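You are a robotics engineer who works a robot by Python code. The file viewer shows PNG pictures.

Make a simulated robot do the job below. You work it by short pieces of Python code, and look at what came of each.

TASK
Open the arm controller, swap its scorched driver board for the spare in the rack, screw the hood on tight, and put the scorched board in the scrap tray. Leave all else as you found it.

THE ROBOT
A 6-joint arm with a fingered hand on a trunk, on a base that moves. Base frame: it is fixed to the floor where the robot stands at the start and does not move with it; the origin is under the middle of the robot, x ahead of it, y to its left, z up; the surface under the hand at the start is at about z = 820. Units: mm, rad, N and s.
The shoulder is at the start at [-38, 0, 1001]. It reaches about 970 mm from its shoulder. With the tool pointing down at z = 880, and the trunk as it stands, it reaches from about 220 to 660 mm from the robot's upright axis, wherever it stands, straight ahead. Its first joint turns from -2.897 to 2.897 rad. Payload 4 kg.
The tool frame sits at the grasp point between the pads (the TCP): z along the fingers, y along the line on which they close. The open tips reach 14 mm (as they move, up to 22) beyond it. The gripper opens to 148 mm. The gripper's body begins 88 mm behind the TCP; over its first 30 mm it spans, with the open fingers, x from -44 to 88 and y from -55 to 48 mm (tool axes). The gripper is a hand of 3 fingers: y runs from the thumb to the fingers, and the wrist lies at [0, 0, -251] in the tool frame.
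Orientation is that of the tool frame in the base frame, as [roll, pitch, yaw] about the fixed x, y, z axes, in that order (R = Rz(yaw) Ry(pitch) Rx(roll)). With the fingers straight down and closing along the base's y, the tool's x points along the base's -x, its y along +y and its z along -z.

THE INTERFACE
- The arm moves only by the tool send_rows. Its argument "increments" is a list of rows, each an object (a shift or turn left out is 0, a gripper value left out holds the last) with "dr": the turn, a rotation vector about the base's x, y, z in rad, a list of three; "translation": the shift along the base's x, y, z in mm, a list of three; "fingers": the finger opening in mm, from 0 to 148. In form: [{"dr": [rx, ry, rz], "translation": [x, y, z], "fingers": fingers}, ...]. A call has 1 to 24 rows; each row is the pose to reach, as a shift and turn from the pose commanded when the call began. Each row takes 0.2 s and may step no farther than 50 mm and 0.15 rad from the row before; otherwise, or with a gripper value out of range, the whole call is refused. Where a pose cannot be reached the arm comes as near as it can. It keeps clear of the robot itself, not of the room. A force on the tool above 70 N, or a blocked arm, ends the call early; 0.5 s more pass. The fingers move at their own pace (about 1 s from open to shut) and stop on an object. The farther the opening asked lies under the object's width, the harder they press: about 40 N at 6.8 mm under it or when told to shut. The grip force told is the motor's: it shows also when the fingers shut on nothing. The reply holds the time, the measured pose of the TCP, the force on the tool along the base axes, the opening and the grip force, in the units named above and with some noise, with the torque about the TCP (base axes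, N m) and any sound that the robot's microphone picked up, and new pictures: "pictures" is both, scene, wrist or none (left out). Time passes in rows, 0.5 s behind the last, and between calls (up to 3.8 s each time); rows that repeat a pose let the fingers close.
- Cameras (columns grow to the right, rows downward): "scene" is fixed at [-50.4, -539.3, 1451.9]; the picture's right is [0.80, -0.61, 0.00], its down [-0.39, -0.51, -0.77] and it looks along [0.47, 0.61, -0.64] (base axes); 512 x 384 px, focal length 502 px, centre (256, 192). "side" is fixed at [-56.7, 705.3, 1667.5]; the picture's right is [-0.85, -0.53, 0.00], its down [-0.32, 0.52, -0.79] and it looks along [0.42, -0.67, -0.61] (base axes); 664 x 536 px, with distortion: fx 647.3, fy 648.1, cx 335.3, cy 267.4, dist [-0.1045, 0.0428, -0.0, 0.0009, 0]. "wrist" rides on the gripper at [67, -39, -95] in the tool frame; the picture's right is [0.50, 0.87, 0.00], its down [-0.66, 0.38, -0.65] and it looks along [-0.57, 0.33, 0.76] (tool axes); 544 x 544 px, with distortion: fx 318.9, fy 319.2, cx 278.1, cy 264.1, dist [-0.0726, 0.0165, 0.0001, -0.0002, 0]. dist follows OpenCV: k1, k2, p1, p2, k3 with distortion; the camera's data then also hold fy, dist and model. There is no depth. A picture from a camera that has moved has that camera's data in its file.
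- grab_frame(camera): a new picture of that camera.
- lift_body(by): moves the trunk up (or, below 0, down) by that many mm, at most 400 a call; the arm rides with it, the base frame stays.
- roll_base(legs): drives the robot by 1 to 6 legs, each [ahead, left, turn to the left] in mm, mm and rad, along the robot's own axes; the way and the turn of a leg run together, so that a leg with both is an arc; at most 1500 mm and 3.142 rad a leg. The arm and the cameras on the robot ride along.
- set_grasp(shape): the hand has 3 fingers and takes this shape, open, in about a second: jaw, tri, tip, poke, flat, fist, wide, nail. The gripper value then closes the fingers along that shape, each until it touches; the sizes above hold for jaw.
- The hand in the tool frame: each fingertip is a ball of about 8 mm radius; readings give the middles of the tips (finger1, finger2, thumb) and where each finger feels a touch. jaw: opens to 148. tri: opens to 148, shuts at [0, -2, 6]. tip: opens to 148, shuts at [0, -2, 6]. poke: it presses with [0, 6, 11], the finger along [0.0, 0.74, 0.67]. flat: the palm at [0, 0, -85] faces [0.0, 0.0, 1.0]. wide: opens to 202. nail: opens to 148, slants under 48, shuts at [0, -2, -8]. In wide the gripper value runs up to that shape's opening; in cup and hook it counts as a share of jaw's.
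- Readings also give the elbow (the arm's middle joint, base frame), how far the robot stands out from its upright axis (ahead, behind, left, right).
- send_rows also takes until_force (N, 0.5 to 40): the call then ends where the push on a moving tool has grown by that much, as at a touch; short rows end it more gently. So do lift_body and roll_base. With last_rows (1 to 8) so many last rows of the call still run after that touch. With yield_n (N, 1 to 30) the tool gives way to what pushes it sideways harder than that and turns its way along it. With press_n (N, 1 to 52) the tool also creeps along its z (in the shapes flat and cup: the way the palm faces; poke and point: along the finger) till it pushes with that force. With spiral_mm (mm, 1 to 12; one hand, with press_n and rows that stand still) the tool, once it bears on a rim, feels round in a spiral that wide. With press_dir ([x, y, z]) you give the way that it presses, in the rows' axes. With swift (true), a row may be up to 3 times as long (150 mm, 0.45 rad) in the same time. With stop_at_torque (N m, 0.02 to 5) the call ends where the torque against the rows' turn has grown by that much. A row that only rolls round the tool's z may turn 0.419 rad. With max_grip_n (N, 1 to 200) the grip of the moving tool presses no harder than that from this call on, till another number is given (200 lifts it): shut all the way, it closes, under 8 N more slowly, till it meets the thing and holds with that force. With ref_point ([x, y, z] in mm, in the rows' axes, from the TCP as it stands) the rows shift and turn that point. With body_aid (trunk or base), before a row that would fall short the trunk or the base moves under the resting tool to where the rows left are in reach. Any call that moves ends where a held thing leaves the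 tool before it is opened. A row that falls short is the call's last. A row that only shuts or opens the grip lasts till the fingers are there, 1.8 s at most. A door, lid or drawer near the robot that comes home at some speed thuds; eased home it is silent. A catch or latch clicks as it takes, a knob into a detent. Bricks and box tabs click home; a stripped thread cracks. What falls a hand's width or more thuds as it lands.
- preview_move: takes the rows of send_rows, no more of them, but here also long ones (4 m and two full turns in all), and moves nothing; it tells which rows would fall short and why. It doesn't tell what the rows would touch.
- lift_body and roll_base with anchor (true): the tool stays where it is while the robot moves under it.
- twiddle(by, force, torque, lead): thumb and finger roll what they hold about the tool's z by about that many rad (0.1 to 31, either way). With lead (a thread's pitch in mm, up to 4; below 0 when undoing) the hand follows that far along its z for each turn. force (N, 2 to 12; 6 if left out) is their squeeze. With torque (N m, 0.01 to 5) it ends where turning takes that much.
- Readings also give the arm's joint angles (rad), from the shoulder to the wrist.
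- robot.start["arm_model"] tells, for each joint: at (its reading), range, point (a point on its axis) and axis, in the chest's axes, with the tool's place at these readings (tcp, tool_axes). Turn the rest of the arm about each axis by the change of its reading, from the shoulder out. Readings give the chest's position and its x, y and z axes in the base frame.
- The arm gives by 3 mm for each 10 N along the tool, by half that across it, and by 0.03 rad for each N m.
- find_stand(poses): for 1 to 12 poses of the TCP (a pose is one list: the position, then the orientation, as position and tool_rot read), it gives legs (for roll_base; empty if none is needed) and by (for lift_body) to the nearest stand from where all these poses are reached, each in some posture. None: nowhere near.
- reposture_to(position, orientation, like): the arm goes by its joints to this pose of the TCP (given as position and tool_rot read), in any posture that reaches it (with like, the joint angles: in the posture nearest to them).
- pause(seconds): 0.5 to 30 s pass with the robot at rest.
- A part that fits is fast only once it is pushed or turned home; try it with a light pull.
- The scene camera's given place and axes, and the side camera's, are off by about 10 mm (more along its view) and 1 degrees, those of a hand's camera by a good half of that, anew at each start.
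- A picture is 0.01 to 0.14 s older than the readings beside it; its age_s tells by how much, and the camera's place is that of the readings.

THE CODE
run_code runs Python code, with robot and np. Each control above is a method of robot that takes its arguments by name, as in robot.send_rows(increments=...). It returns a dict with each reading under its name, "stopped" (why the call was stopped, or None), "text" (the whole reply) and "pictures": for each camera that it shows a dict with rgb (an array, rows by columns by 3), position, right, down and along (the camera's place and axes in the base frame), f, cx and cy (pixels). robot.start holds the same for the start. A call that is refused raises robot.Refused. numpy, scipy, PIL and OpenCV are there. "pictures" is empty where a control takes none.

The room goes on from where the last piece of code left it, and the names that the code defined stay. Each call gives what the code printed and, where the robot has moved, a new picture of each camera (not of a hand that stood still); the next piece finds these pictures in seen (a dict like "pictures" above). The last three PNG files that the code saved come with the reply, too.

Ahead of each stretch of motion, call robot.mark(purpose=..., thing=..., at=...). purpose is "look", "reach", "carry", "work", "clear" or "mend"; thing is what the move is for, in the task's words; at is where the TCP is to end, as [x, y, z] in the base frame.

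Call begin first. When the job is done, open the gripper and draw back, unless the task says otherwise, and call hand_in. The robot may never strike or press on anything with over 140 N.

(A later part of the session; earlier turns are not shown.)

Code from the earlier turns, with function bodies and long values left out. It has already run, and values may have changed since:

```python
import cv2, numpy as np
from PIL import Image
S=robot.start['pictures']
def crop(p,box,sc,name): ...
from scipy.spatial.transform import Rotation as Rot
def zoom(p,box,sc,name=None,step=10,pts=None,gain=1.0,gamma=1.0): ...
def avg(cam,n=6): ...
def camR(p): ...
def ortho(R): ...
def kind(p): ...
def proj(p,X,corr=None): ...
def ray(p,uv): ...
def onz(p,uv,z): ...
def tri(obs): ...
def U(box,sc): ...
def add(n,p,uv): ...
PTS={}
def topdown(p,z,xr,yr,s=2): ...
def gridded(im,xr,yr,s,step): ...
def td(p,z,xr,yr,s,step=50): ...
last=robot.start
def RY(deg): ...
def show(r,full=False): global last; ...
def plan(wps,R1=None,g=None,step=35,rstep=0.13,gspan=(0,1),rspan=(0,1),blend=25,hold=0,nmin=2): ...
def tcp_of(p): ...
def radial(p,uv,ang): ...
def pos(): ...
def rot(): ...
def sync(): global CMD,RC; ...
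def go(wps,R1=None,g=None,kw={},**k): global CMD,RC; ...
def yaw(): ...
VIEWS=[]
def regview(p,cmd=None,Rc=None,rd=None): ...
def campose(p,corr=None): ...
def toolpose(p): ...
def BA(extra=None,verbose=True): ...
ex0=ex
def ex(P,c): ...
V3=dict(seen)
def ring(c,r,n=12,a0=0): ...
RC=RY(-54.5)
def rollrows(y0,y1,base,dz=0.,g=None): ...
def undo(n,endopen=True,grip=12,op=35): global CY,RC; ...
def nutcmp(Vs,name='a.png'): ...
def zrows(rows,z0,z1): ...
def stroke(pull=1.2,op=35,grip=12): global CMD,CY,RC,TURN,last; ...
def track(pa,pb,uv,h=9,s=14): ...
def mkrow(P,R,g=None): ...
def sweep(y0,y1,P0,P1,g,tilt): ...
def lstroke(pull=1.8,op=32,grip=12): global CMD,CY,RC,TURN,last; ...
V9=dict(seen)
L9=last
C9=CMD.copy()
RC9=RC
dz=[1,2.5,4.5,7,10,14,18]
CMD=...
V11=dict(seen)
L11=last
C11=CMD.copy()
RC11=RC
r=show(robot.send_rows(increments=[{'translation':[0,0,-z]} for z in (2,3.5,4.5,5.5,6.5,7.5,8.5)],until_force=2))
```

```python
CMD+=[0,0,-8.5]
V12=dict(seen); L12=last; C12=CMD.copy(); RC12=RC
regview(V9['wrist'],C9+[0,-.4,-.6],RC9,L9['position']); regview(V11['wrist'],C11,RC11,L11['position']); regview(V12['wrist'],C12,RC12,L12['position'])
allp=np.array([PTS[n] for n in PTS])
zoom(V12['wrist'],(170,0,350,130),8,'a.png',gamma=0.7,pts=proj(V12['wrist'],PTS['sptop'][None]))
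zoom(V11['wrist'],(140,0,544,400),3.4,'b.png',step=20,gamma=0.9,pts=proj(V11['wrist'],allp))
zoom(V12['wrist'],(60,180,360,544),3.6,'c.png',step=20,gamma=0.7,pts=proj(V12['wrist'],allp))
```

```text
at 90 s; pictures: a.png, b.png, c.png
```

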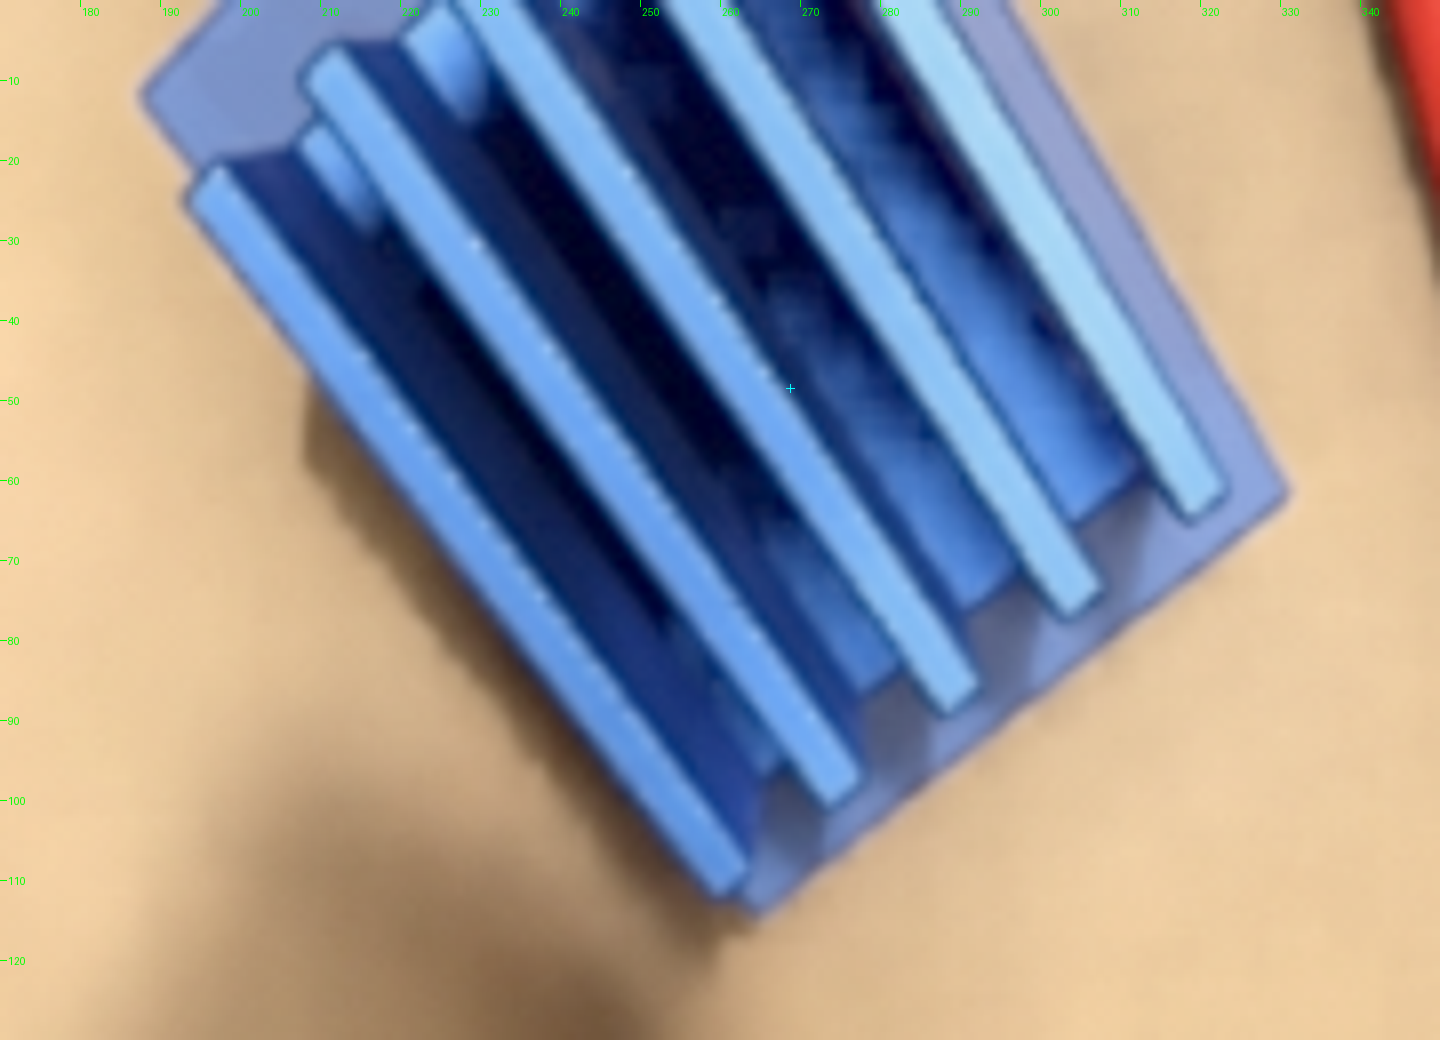

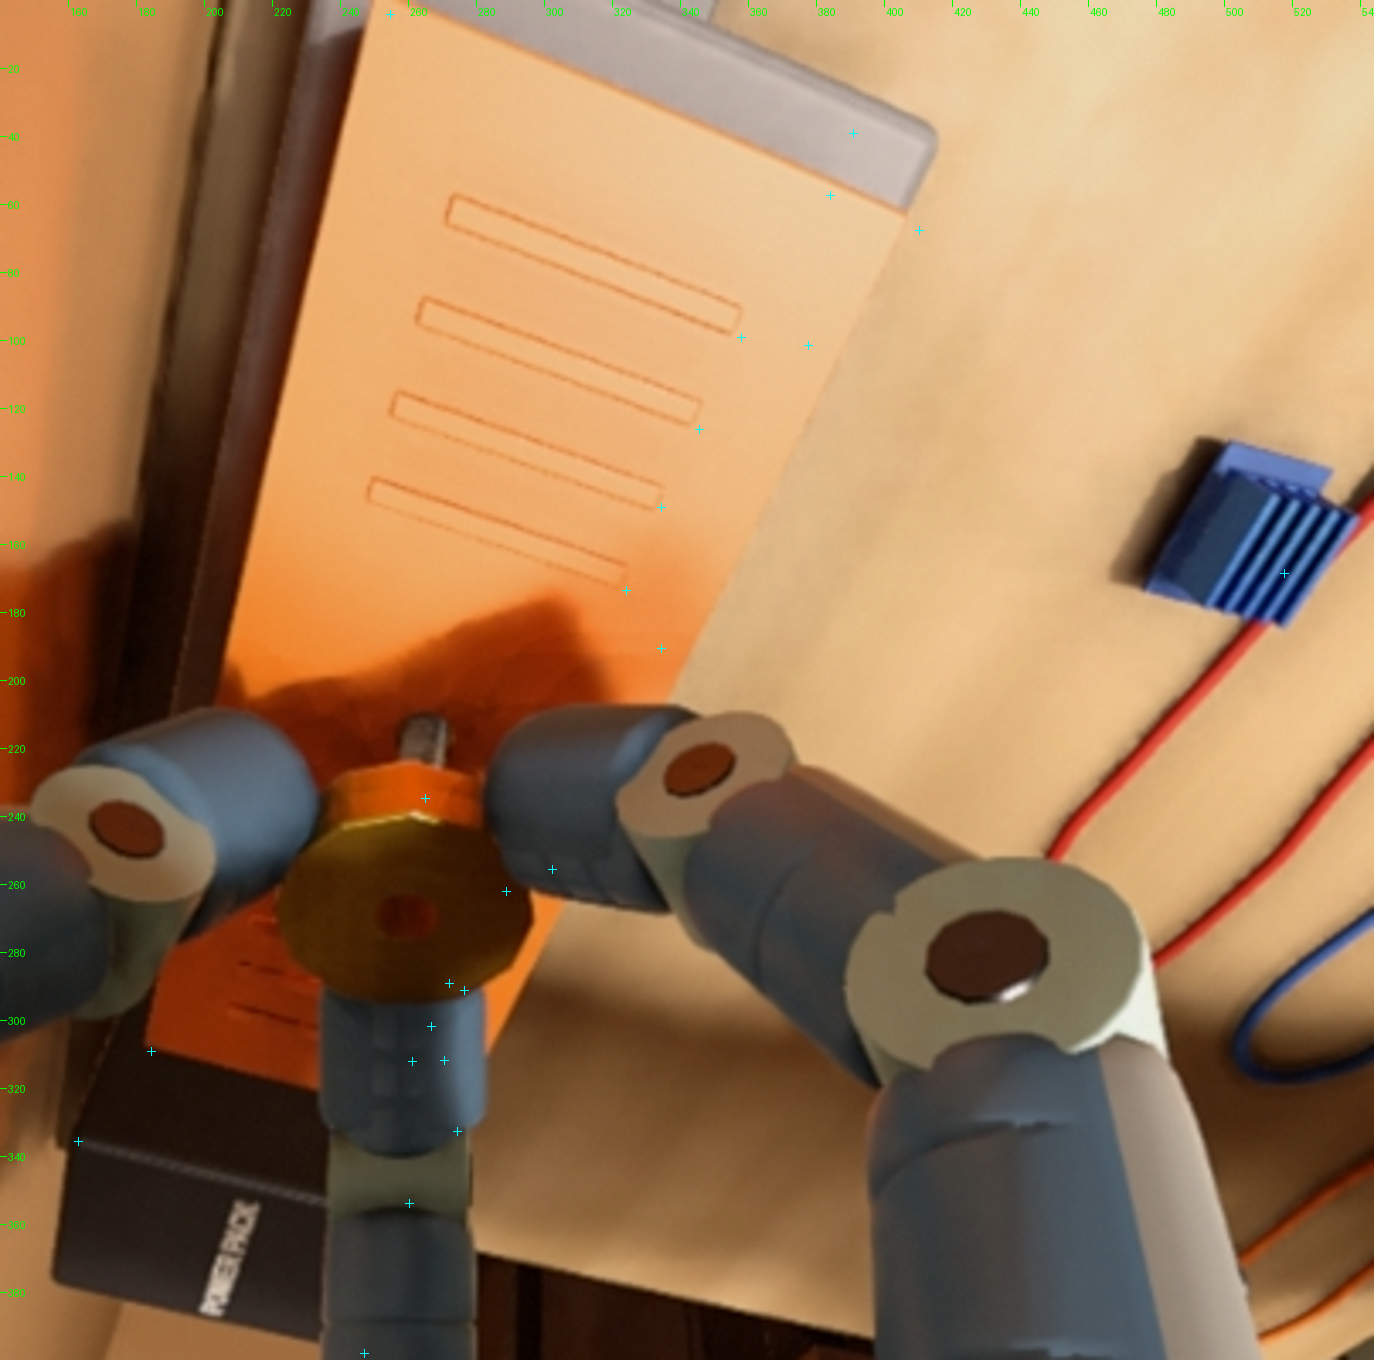

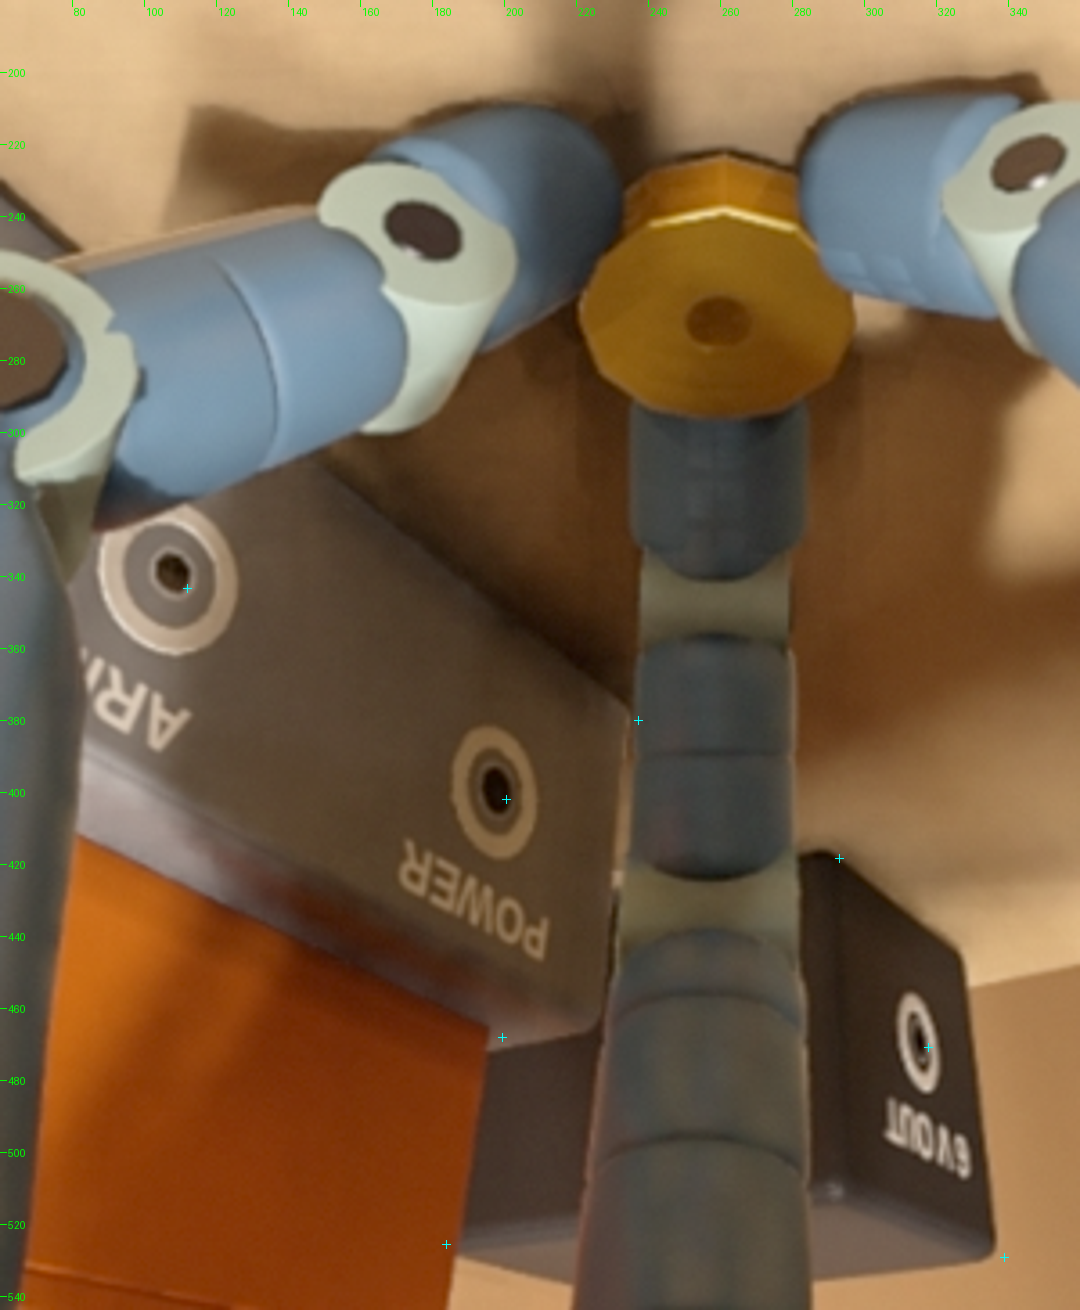

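```python
a=U((170,0),8); b=U((140,0),3.4); c=U((60,180),3.6); s=lambda x,y:np.array([305+(x-960)/6,y/6])
for n,q in dict(hNR=(907,213),hFL=(143,1045),ptFR=(72,1137),pFR=(1230,440),pNR=(1333,469),pFL=(1143,590),kFR=(1270,493),kNR=(1360,515),kNL=(1283,627),kFL=(1206,606)).items(): add(n,V11['wrist'],b(*q))
for n,q in dict(pFR=(138,95),pNL=(1293,490),pFL=(757,922),kFR=(181,200),kFL=(718,900),kNL=(1229,490)).items(): add(n,V12['wrist'],a(*q))
for n,q in dict(jA=(169,569),jP=(494,792),pj=(919,1042),hbNL=(489,1028)).items(): add(n,V12['wrist'],c(*q))
for n,q in dict(pNR=(1141,26),pFR=(1038,225),kNL=(1353,177),kNR=(1184,70),kFR=(1092,240)).items(): add(n,S['wrist'],s(*q))
VIEWS[:]=[p for p in VIEWS if p is not V3['wrist'] and p is not V9['wrist']]
def ex(P,c):
    r=ex0(P,c); r.append((P['hFR'][2]/2+P['hNL'][2]/2-905.5)/1.0)
    for grp in (['pFR','pNR','pFL'],['kFR','kNR','kNL','kFL']):
        z=np.array([P[g][2] for g in grp]); r+=list((z-z.mean())/0.3)
    return r
BA(ex)
print(onz(V12['wrist'],a(1293,490),PTS['pFR'][2]))
```

```text
nut [526.8  45.9 917.1] [0.4, 0.2, 0.4, 0.8, 0.2]
hNR [492.9 -26.8 904.4] [0.7, 0.2, 0.4, 0.2, 0.1]
hNL [504.3 122.9 905.2] [0.7, 0.6, 0.2, 0.3, 0.1]
hFL [560.3 119.  904.3] [0.3, 0.5, 0.5, 0.3, 0.1, 0.0]
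hFR [548.5 -30.7 905. ] [0.6, 0.9, 0.1, 0.3]
hbNR [493.7 -26.5 868.3] [0.6, 0.1, 0.2]
hbNL [504.6 122.9 868.2] [0.5, 0.2, 0.4, 0.2, 0.1, 0.0]
jS [482.5  -6.1 846. ] [0.4, 0.1, 0.1, 0.0]
jA [486.8  48.9 845.8] [0.5, 0.4, 0.6, 0.1, 0.4]
jP [490.9 104.  846.2] [0.4, 0.5, 0.2, 0.3, 0.3]
bNR [481.3 -34.6 819.6] [0.5, 0.2, 0.3, 1.1]
bNL [493.7 132.8 819.6] [0.2, 0.2, 0.1]
pj [495.4 230.3 845.9] [0.1, 0.4, 0.3, 0.0]
pbNR [494.3 197.1 819.6] [0.2, 0.0, 0.1]
ptNL [499.  262.1 876.4] [0.0, 0.4, 0.3]
ptFR [581.3 190.2 875.2] [0.1, 0.1, 0.3, 0.2]
gs [518.5 -51.1 824.1] [0.3, 0.1]
bs [521.9 -84.5 822.1] [0.1, 0.0]
r1 [ 181.  -188.6  822. ] [0.1, 0.2]
r2 [ 131.5 -185.6  821.7] [0.1, 0.3]
r3 [ 176.7 -249.1  822. ] [0.1, 0.2]
rs [ 154.4 -217.   831.9] [0.1, 0.1]
sptop [382.5   5.1 842.3] [0.3, 0.4, 0.2]
deg1 [581.7 -38.5 998.4] [0.1, 0.1, 0.4]
deg2 [ 581.9  -38.7 1020.5] [0.1, 0.1]
ptr [594.6 115.8 993.8] [0.1, 0.4]
ptr2 [578.8 -77.5 994. ] [0.1, 0.3, 0.1]
l1 [516.  108.5 903.8] [0.5, 0.2, 0.1]
l2 [514.8  98.4 904.5] [0.3, 0.2, 0.0]
l3 [514.2  88.3 904.3] [0.3, 0.3, 0.1]
l5 [506.4 -12.5 904.2] [0.4, 0.2]
l6 [507.2  -2.3 904.4] [0.4, 0.5, 0.2]
l7 [508.1   7.3 903.8] [0.4, 0.2, 0.3]
l8 [508.9  18.  904.5] [0.2, 0.2]
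pFR [394.6  -8.9 826.7] [0.1, 0.1, 0.1]
pNR [372.9 -10.  826.8] [0.1, 0.1]
pFL [393.   20.9 826.8] [0.2, 0.1]
kFR [392.5  -4.9 842. ] [0.4, 0.2, 0.5]
kNR [374.9  -6.  842.2] [0.3, 0.3]
kNL [373.5  15.6 842.1] [0.3, 0.2, 1.3]
kFL [391.   16.5 842.3] [0.9, 0.2]
{'scene': (array([-12. ,   9.2,   9.7]), array([ 0.31, -0.19, -0.45])), 'side': (array([-1.4, 12.3,  2.4]), array([0.53, 0.56, 0.25])), 'wrist': (array([ 5.4, -5.6,  7. ]), array([-0.49, -1.13,  0.19]))}
view [ 464.4  -11.5 1007.6] [ 0.2 -0.7  0.1] [-0.02  0.07  0.03]
view [504.4  38.4 960.2] [-0.7  0.1 -0.5] [-0.05 -0.12 -0.04]
view [526.9  48.  920.9] [0.3 0.1 0. ] [ 0.05 -0.02  0.02]
view [525.9  46.  943.6] [-0.3  0.  -0.1] [ 0.11  0.09 -0.12]
view [424.9  62.2 834.1] [0.1 0.6 0.4] [-0.04 -0.08  0.02]
[371.09576048  19.39826192 826.67876278]
at 90 s; pictures: none, as the robot has not moved
```

```python
robot.mark(purpose='clear',thing="the hood's thumb nut",at=[425,62,850])
r=show(robot.send_rows(increments=[{'fingers':34}]))
robot.mark(purpose='reach',thing="the hood",at=[537.6,45.2,899])
def tilt(deg): return Rot.from_rotvec(np.radians(-deg)*np.array([0.077,0.997,0]))
RH=tilt(5)*RY(-94.4); PH=np.array([537.6,45.2,899.])
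rows=plan([[425,62,900],[460,55,945],[537.6,45.2,942],PH],RH,94,rspan=(0.07,0.68),gspan=(0.3,0.6),blend=28,step=30,rstep=0.148)
print(len(rows)); 
for q in rows: print(np.round(CMD+q['translation']),np.degrees(q['dr']).round(0),round(q['fingers']))
```

```text
t 91.1 pos [425.2, 61.6, 834.6] rv [ 0.   0.3 25.6] F [0.0, -0.5, 1.4] T [0.0, 0.01, 0.01] gap 33.9 gf 0.0 stop None
    {'mean force': [-0.07, -0.02, 1.46], 'fingertips': [[20.9, 11.0, 3.7], [-18.9, 10.5, 4.3], [0.6, -22.4, 4.1]], 'touch': [None, [-20.7, 5.5, 14.5], [-2.1, -25.4, 13.6]], "joints allow a turn about the tool's z of": [4.712, -1.047]}
26
[425.  62. 836.] [ 0. -0. -0.] 34
[425.  62. 843.] [ 0. -0. -0.] 34
[425.  62. 853.] [ 0. -0. -3.] 34
[425.  62. 862.] [  0.  -0. -11.] 34
[425.  62. 872.] [  1.  -1. -19.] 34
[426.  62. 882.] [  1.  -1. -27.] 34
[427.  62. 891.] [  1.  -1. -35.] 34
[430.  61. 900.] [  2.  -1. -44.] 35
[434.  60. 909.] [  2.  -1. -52.] 43
[439.  59. 917.] [  2.  -2. -60.] 51
[445.  58. 925.] [  3.  -2. -68.] 59
[451.  57. 932.] [  3.  -2. -76.] 66
[459.  56. 937.] [  4.  -2. -84.] 74
[468.  54. 941.] [  4.  -3. -93.] 82
[477.  53. 943.] [   4.   -3. -101.] 89
[487.  52. 944.] [   5.   -3. -109.] 94
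[496.  50. 944.] [   5.   -3. -117.] 94
[506.  49. 943.] [   5.   -3. -120.] 94
[515.  48. 943.] [   5.   -3. -120.] 94
[525.  47. 941.] [   5.   -3. -120.] 94
[533.  46. 936.] [   5.   -3. -120.] 94
[537.  45. 928.] [   5.   -3. -120.] 94
[538.  45. 918.] [   5.   -3. -120.] 94
[538.  45. 909.] [   5.   -3. -120.] 94
[538.  45. 901.] [   5.   -3. -120.] 94
[538.  45. 899.] [   5.   -3. -120.] 94
at 91 s; pictures: scene, wrist, side
```

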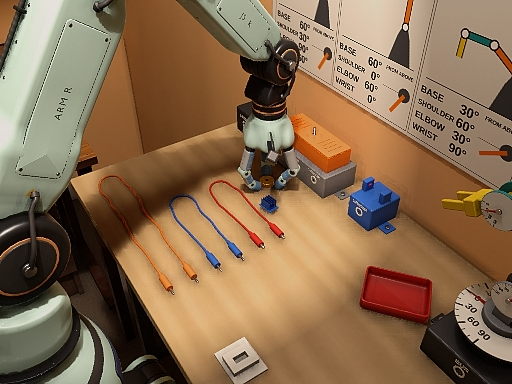

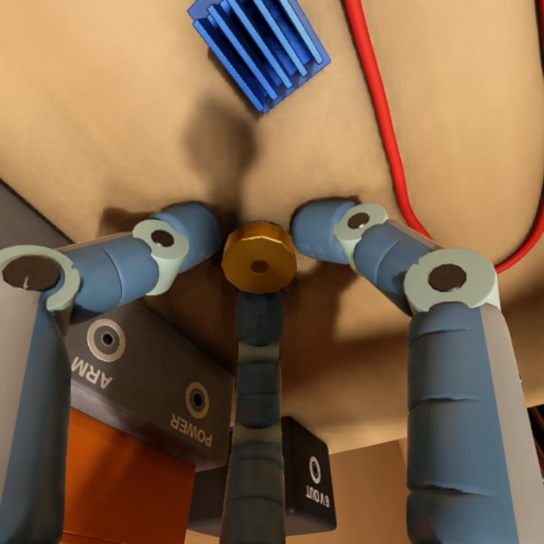

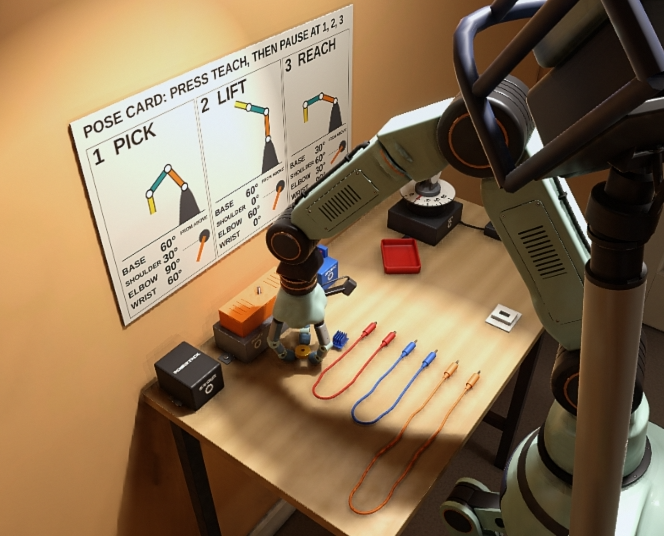

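```python
V13=dict(seen)
NUTP=onz(V13['wrist'],(259.2,266.8),832); print('nut on table',NUTP)
go([[425,62,900],[460,55,945],[537.6,45.2,942],PH],RH,104,rspan=(0.04,0.78),gspan=(0.3,0.62),blend=28,step=30,rstep=0.148)
print(last['stands out'])
```

```text
nut on table [422.69424568  60.01582332 832.        ]
rows 22
t 95.8 pos [538.7, 45.4, 898.8] rv [  3.5  -3.9 -94.3] F [0.3, -0.4, 0.5] T [-0.01, 0.03, -0.03] gap 103.2 gf 0.1 stop None
    {'fingertips': [[51.3, 29.8, 6.1], [-52.2, 30.1, 5.6], [0.2, -60.0, 6.2]], "joints allow a turn about the tool's z of": [2.793, -3.142]}
[589.0, 316.0, 357.0, 260.0]
at 96 s; pictures: scene, wrist, side
```

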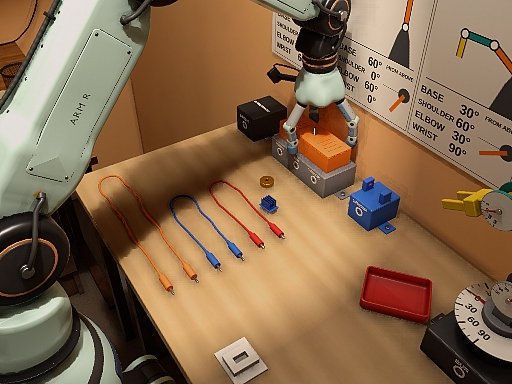

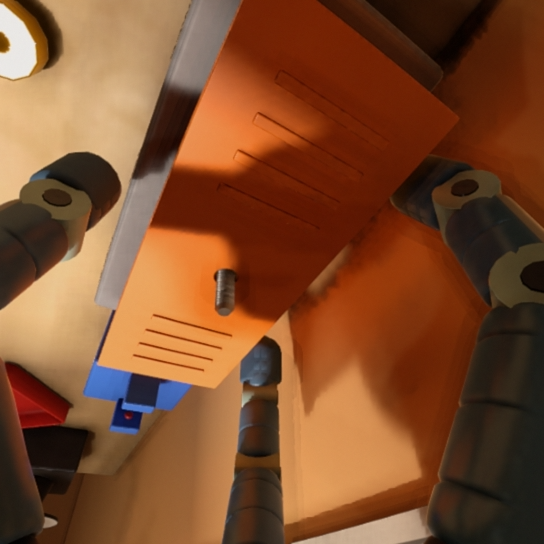

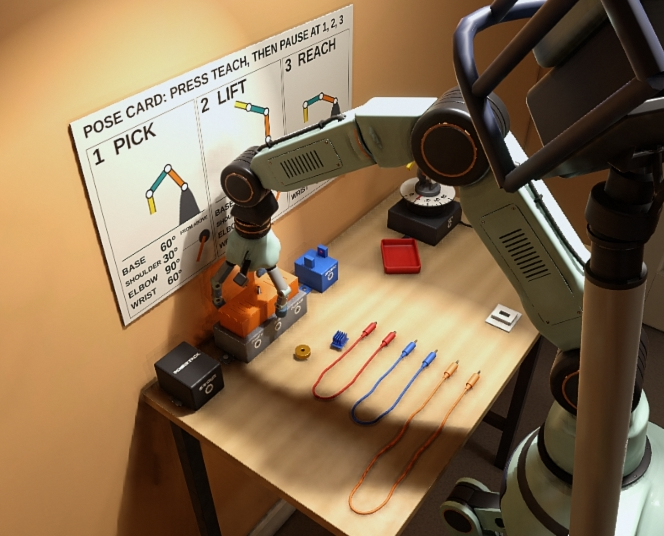

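```python
V14=dict(seen); L14=last
regview(V14['wrist'],CMD,RC,last['position'])
robot.mark(purpose='reach',thing="the hood",at=PH.tolist())
r=show(robot.send_rows(increments=[{'fingers':84},{'fingers':62},{'fingers':62}],max_grip_n=14))
```

```text
t 98.0 pos [539.1, 45.4, 898.7] rv [  3.5  -3.9 -94.3] F [1.3, -0.1, 0.1] T [0.0, 0.02, 0.02] gap 64.9 gf 14.0 stop None
    {'mean force': [0.33, -0.01, 0.11], 'fingertips': [[24.1, 19.2, 4.1], [-25.4, 20.0, 4.0], [-0.1, -45.8, 5.4]], 'touch': [[23.6, 15.9, 4.0], [-24.3, 15.5, 4.2], [-0.1, -41.0, 6.5]], "joints allow a turn about the tool's z of": [2.793, -3.142]}
at 98 s; pictures: scene, wrist, side
```

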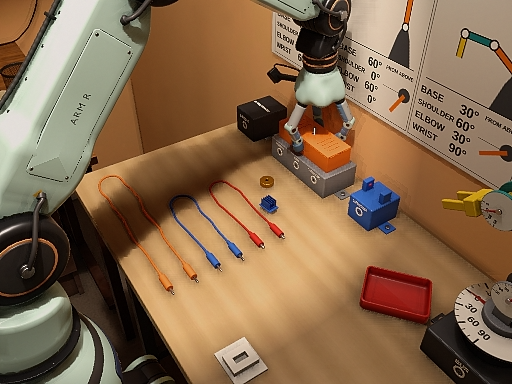

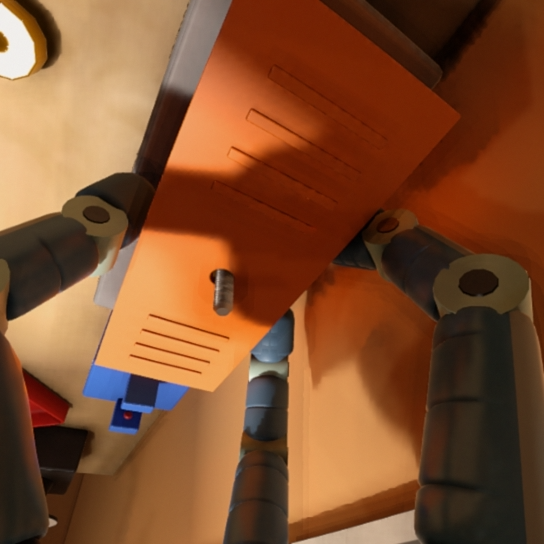

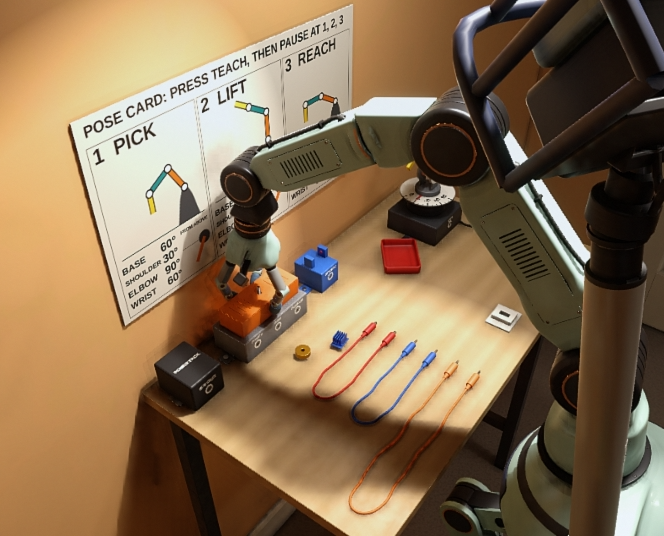

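```python
V15=dict(seen); L15=last
robot.mark(purpose='carry',thing="the hood",at=[538,45.2,962])
dz=[1.5,4,8,14,22,32,42,52,60,64]
r=show(robot.send_rows(increments=[{'translation':[0.6,0,z]} for z in dz],until_force=6))
if not r['stopped']: CMD+=[0.6,0,64]
```

```text
t 101.3 pos [539.1, 45.8, 963.3] rv [  3.6  -4.1 -94.3] F [0.8, -0.8, -1.2] T [0.02, -0.02, 0.01] gap 65.2 gf 14.3 stop None
    {'fingertips': [[24.3, 18.2, 4.1], [-23.8, 19.1, 4.6], [-0.4, -48.9, 6.2]], 'touch': [[23.9, 13.1, 4.4], [-23.4, 13.6, 4.1], [0.0, -42.6, 6.1]], "joints allow a turn about the tool's z of": [2.793, -3.142]}
at 101 s; pictures: scene, wrist, side
```

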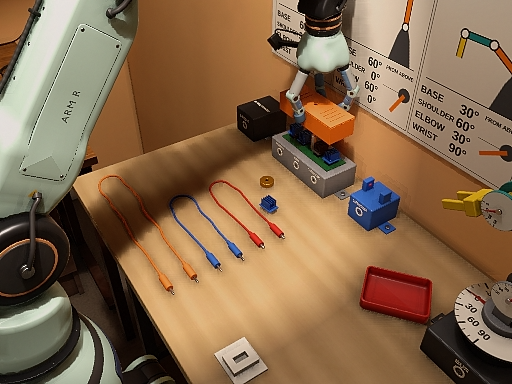

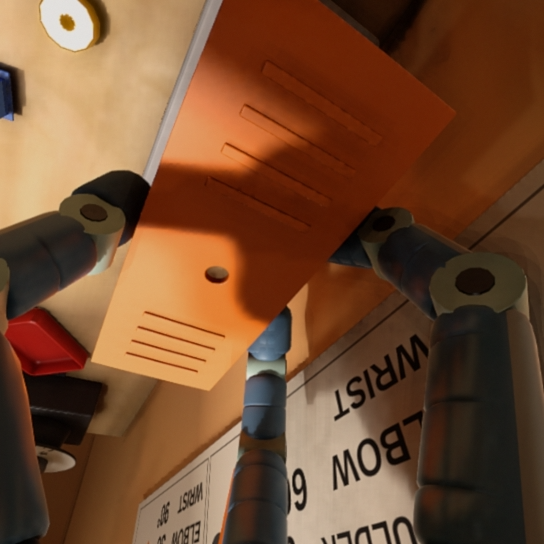

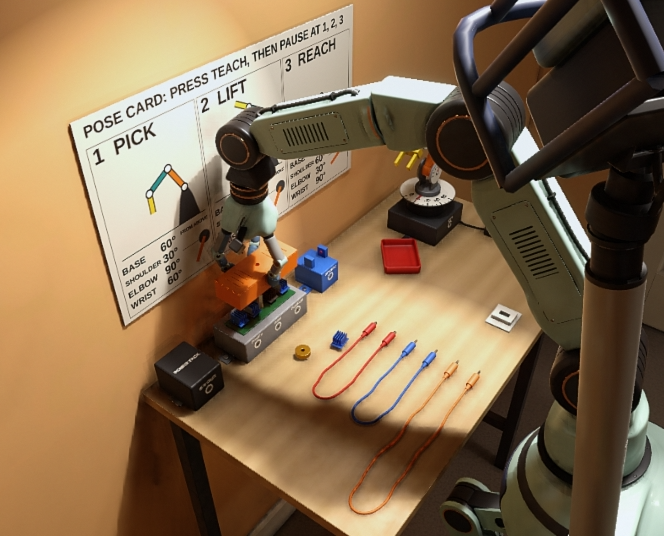

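```python
V16=dict(seen); L16=last
robot.mark(purpose='carry',thing="the hood",at=[434,194,850.5])
go([[480,75,963],[434,194,945],[434,194,858]],None,None,blend=45,step=35)
r=show(robot.send_rows(increments=[{'translation':[0,0,-z]} for z in (2.5,4.5,6,7,8,9,10,11)],until_force=2.5))
```

```text
rows 10
t 103.8 pos [434.7, 193.3, 858.0] rv [  3.7  -4.1 -94.3] F [0.8, -0.3, -0.5] T [0.02, -0.05, 0.0] gap 65.3 gf 13.9 stop None
    {'fingertips': [[24.3, 18.2, 4.1], [-24.4, 18.0, 3.9], [-0.4, -48.9, 6.2]], 'touch': [[23.5, 12.1, 4.9], [-24.0, 13.4, 4.0], [0.7, -43.4, 6.1]], "joints allow a turn about the tool's z of": [2.269, -3.491]}
t 106.0 pos [435.0, 193.4, 849.7] rv [  3.6  -3.9 -94.2] F [-0.4, -0.6, 0.5] T [0.03, 0.07, 0.03] gap 65.8 gf 13.9 stop stopped in row 8: the force on the tool changed by as much as was asked; the commanded pose now lies on the row's line, as far along as the tool got
    {'fingertips': [[24.5, 17.1, 3.8], [-24.4, 18.0, 3.9], [-0.7, -48.2, 5.8]], 'touch': [[23.4, 11.9, 4.2], [-23.0, 11.6, 4.1], [0.3, -44.2, 6.0]], "joints allow a turn about the tool's z of": [2.269, -3.665], 'stopped in row 8': "the force on the tool changed by as much as was asked; the commanded pose now lies on the row's line, as far along as the tool got"}
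at 106 s; pictures: scene, wrist, side
```

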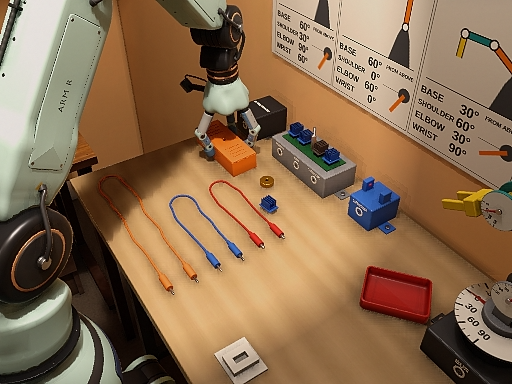

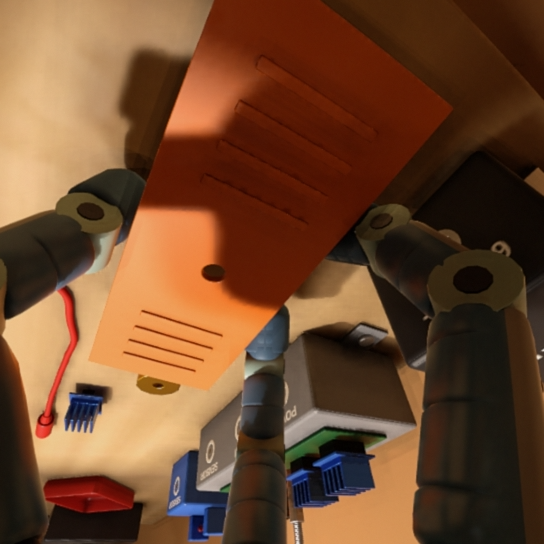

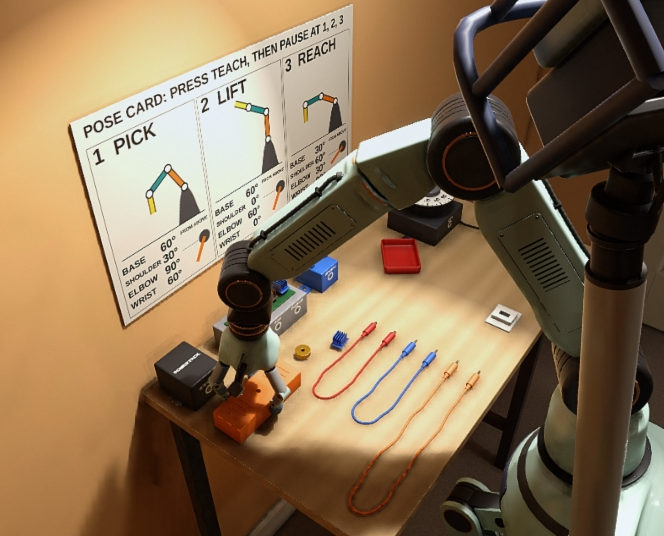

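```python
V17=dict(seen); L17=last
CMD=np.array([434.,194,849.0])
regview(V17['wrist'],CMD,RC,last['position'])
zoom(V17['scene'],(275,112,355,182),16,'a.png',gamma=0.7)
zoom(V17['wrist'],(260,400,430,544),7,'b.png',gamma=0.7)
zoom(V17['wrist'],(40,365,200,450),8,'c.png',gamma=0.7)
```

```text
at 106 s; pictures: a.png, b.png, c.png
```

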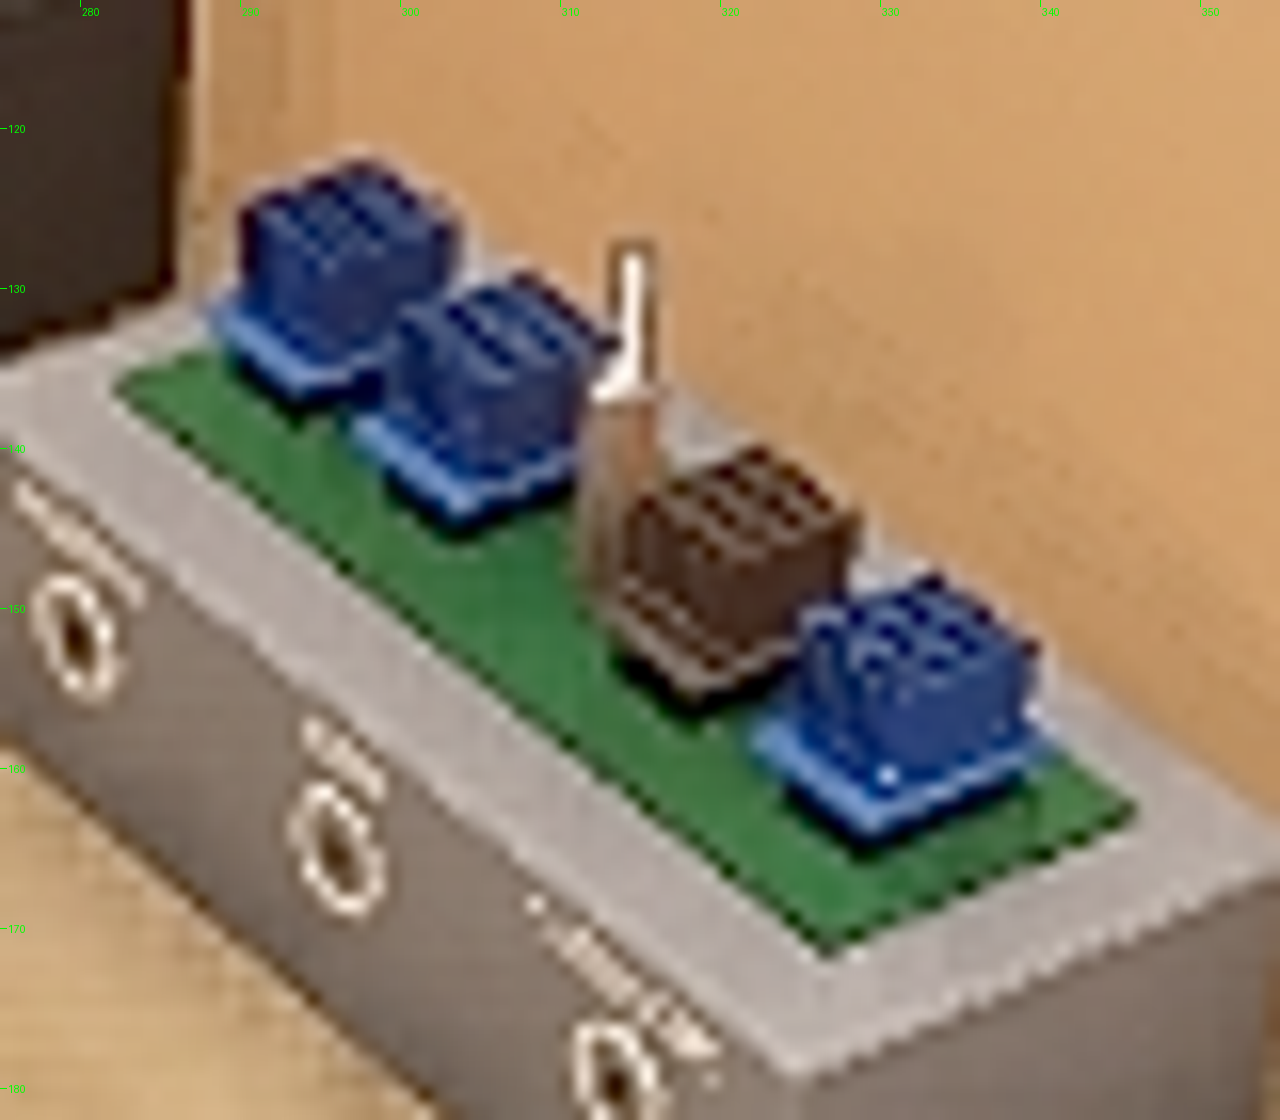

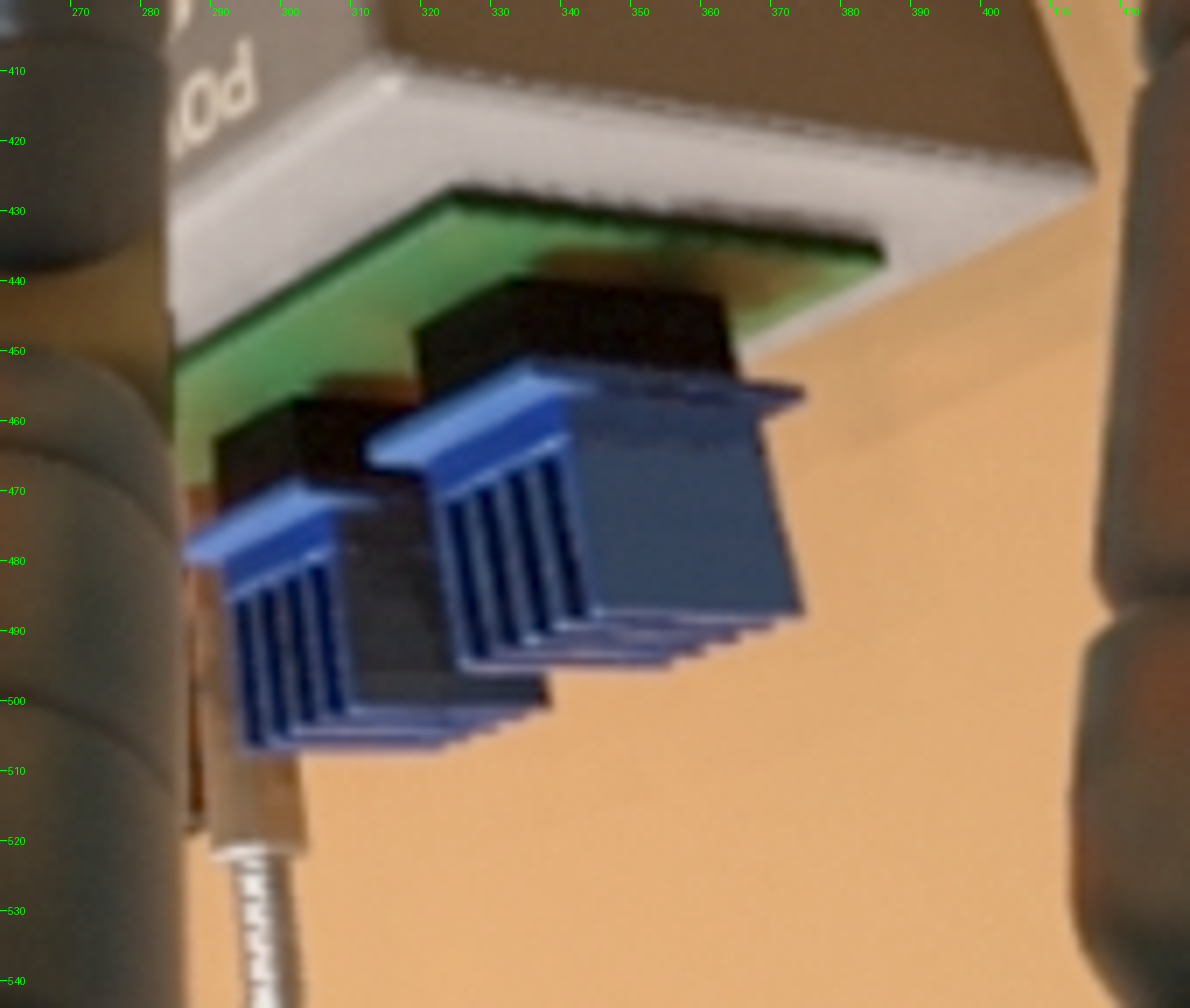

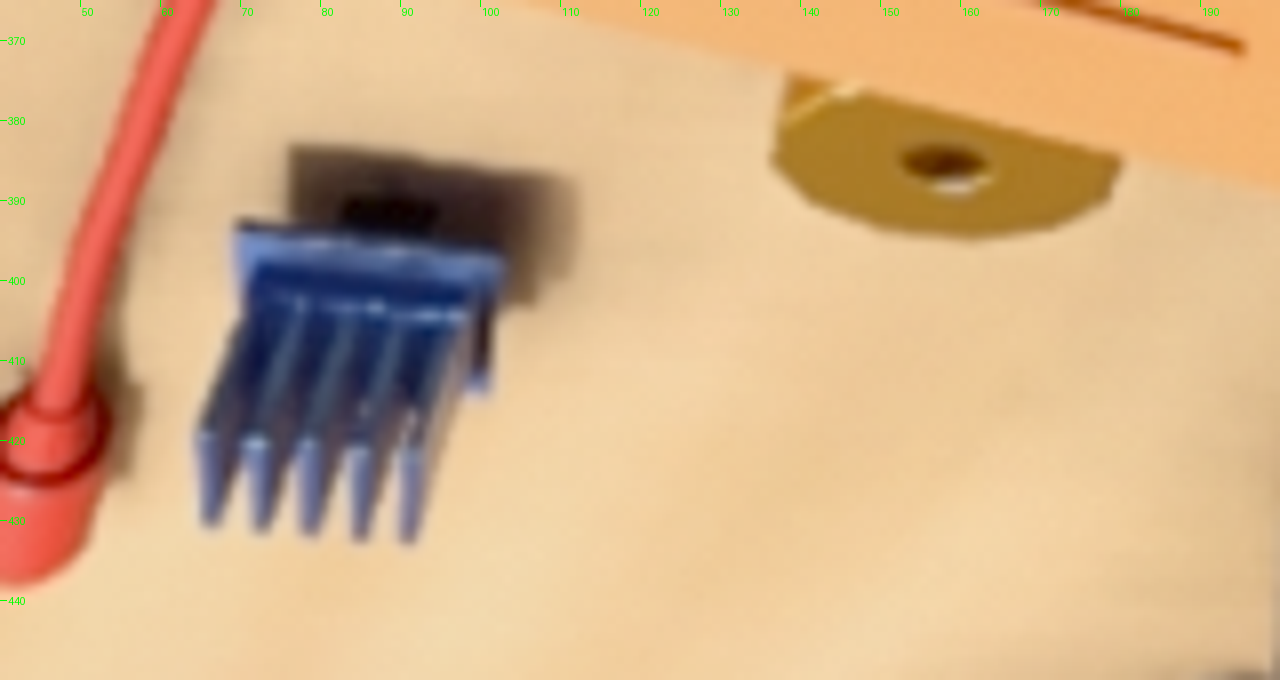

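```python
a=U((275,112),16); b=U((260,400),7)
for nm,qa,qb in [('b1 top NL',(243,203),(598,612)),('b1 top FL',(368,155),(806,614)),('green NL',(110,390),(455,208)),('b1 pcb NR',(305,382),(366,466))]:
    print(nm,tri([(V17['scene'],a(*qa)),(V17['wrist'],b(*qb))]).round(1))
for q in [(355,220),(510,330),(738,502),(918,635)]: print(onz(V17['scene'],a(*q),893.5).round(1))
```

```text
b1 top NL [520.3 109.6 896.6]
b1 top FL [540.9 109.1 896.7]
green NL [507.5 118.1 870.9]
b1 pcb NR [514.4  90.2 881.6]
[531.8 101.3 893.5]
[530.2  70.6 893.5]
[526.5  25.9 893.5]
[524.1  -7.1 893.5]
at 106 s; pictures: none, as the robot has not moved
```

```python
robot.mark(purpose='clear',thing="the hood",at=[434,194,890])
HOODP=CMD.copy()
r=show(robot.send_rows(increments=[{'fingers':100}]))
V18=robot.grab_frame(camera='wrist')['pictures']['wrist']
robot.mark(purpose='reach',thing="the scorched driver board",at=[533,23.4,899])
go([[434,194,905],[490,70,952],[532.5,23.4,948],[532.5,23.4,922]],RY(-94.4),42,rspan=(0.2,0.7),gspan=(0.28,0.65),blend=30,step=32)
```

```text
t 107.3 pos [435.0, 193.4, 849.7] rv [  3.6  -4.  -94.4] F [-0.8, -0.8, 0.2] T [-0.01, 0.0, 0.0] gap 101.2 gf 0.1 stop None
    {'mean force': [-0.15, -0.05, -0.02], 'fingertips': [[49.9, 29.3, 6.4], [-50.2, 29.1, 5.0], [-0.1, -58.1, 5.4]], "joints allow a turn about the tool's z of": [2.269, -3.665]}
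rows 11
t 110.0 pos [534.2, 23.8, 921.3] rv [  0.3   0.  -94.2] F [-0.5, 0.3, -0.8] T [0.01, 0.0, 0.03] gap 42.0 gf 0.1 stop None
    {'fingertips': [[23.0, 13.3, 5.8], [-23.6, 13.0, 5.5], [-0.3, -26.5, 5.8]], "joints allow a turn about the tool's z of": [2.793, -3.142]}
at 110 s; pictures: scene, wrist, side
```

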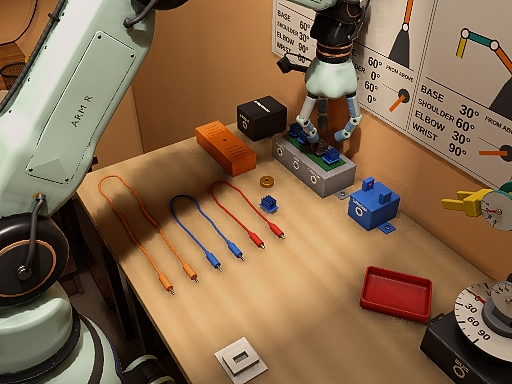

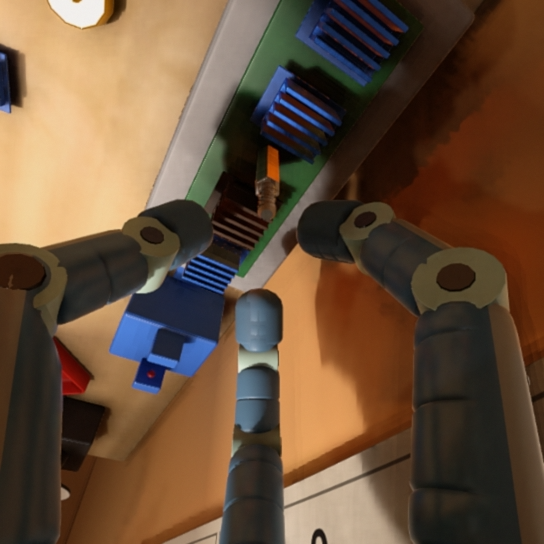

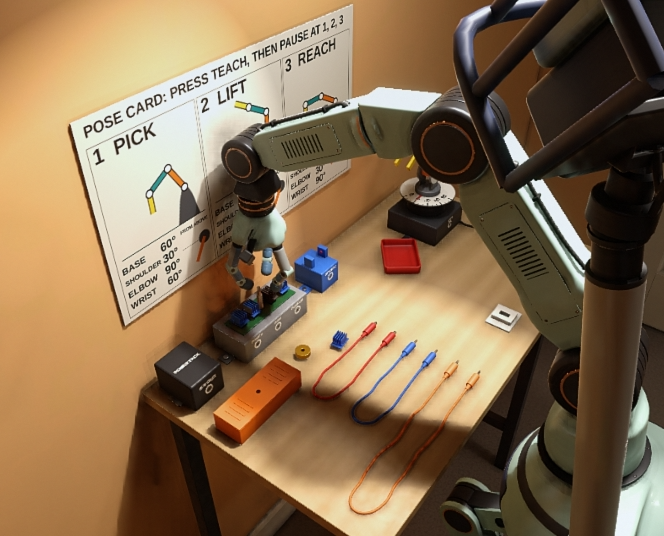

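```python
V19=dict(seen); L19=last; C19=CMD.copy()
regview(V19['wrist'],CMD,RC,last['position'])
allp=np.array([PTS[n] for n in PTS])
zoom(V19['wrist'],(165,130,305,305),7.5,'a.png',gamma=0.55)
zoom(V19['wrist'],(235,0,435,175),7,'b.png',gamma=0.55)
im=topdown(V19['wrist'],896.6,(495,555),(-30,120),9); im=Image.fromarray((255*(np.array(im)/255.)**0.55).astype(np.uint8)); gridded(im,(495,555),(-30,120),9,10).save('c.png')
```

```text
at 110 s; pictures: a.png, b.png, c.png
```

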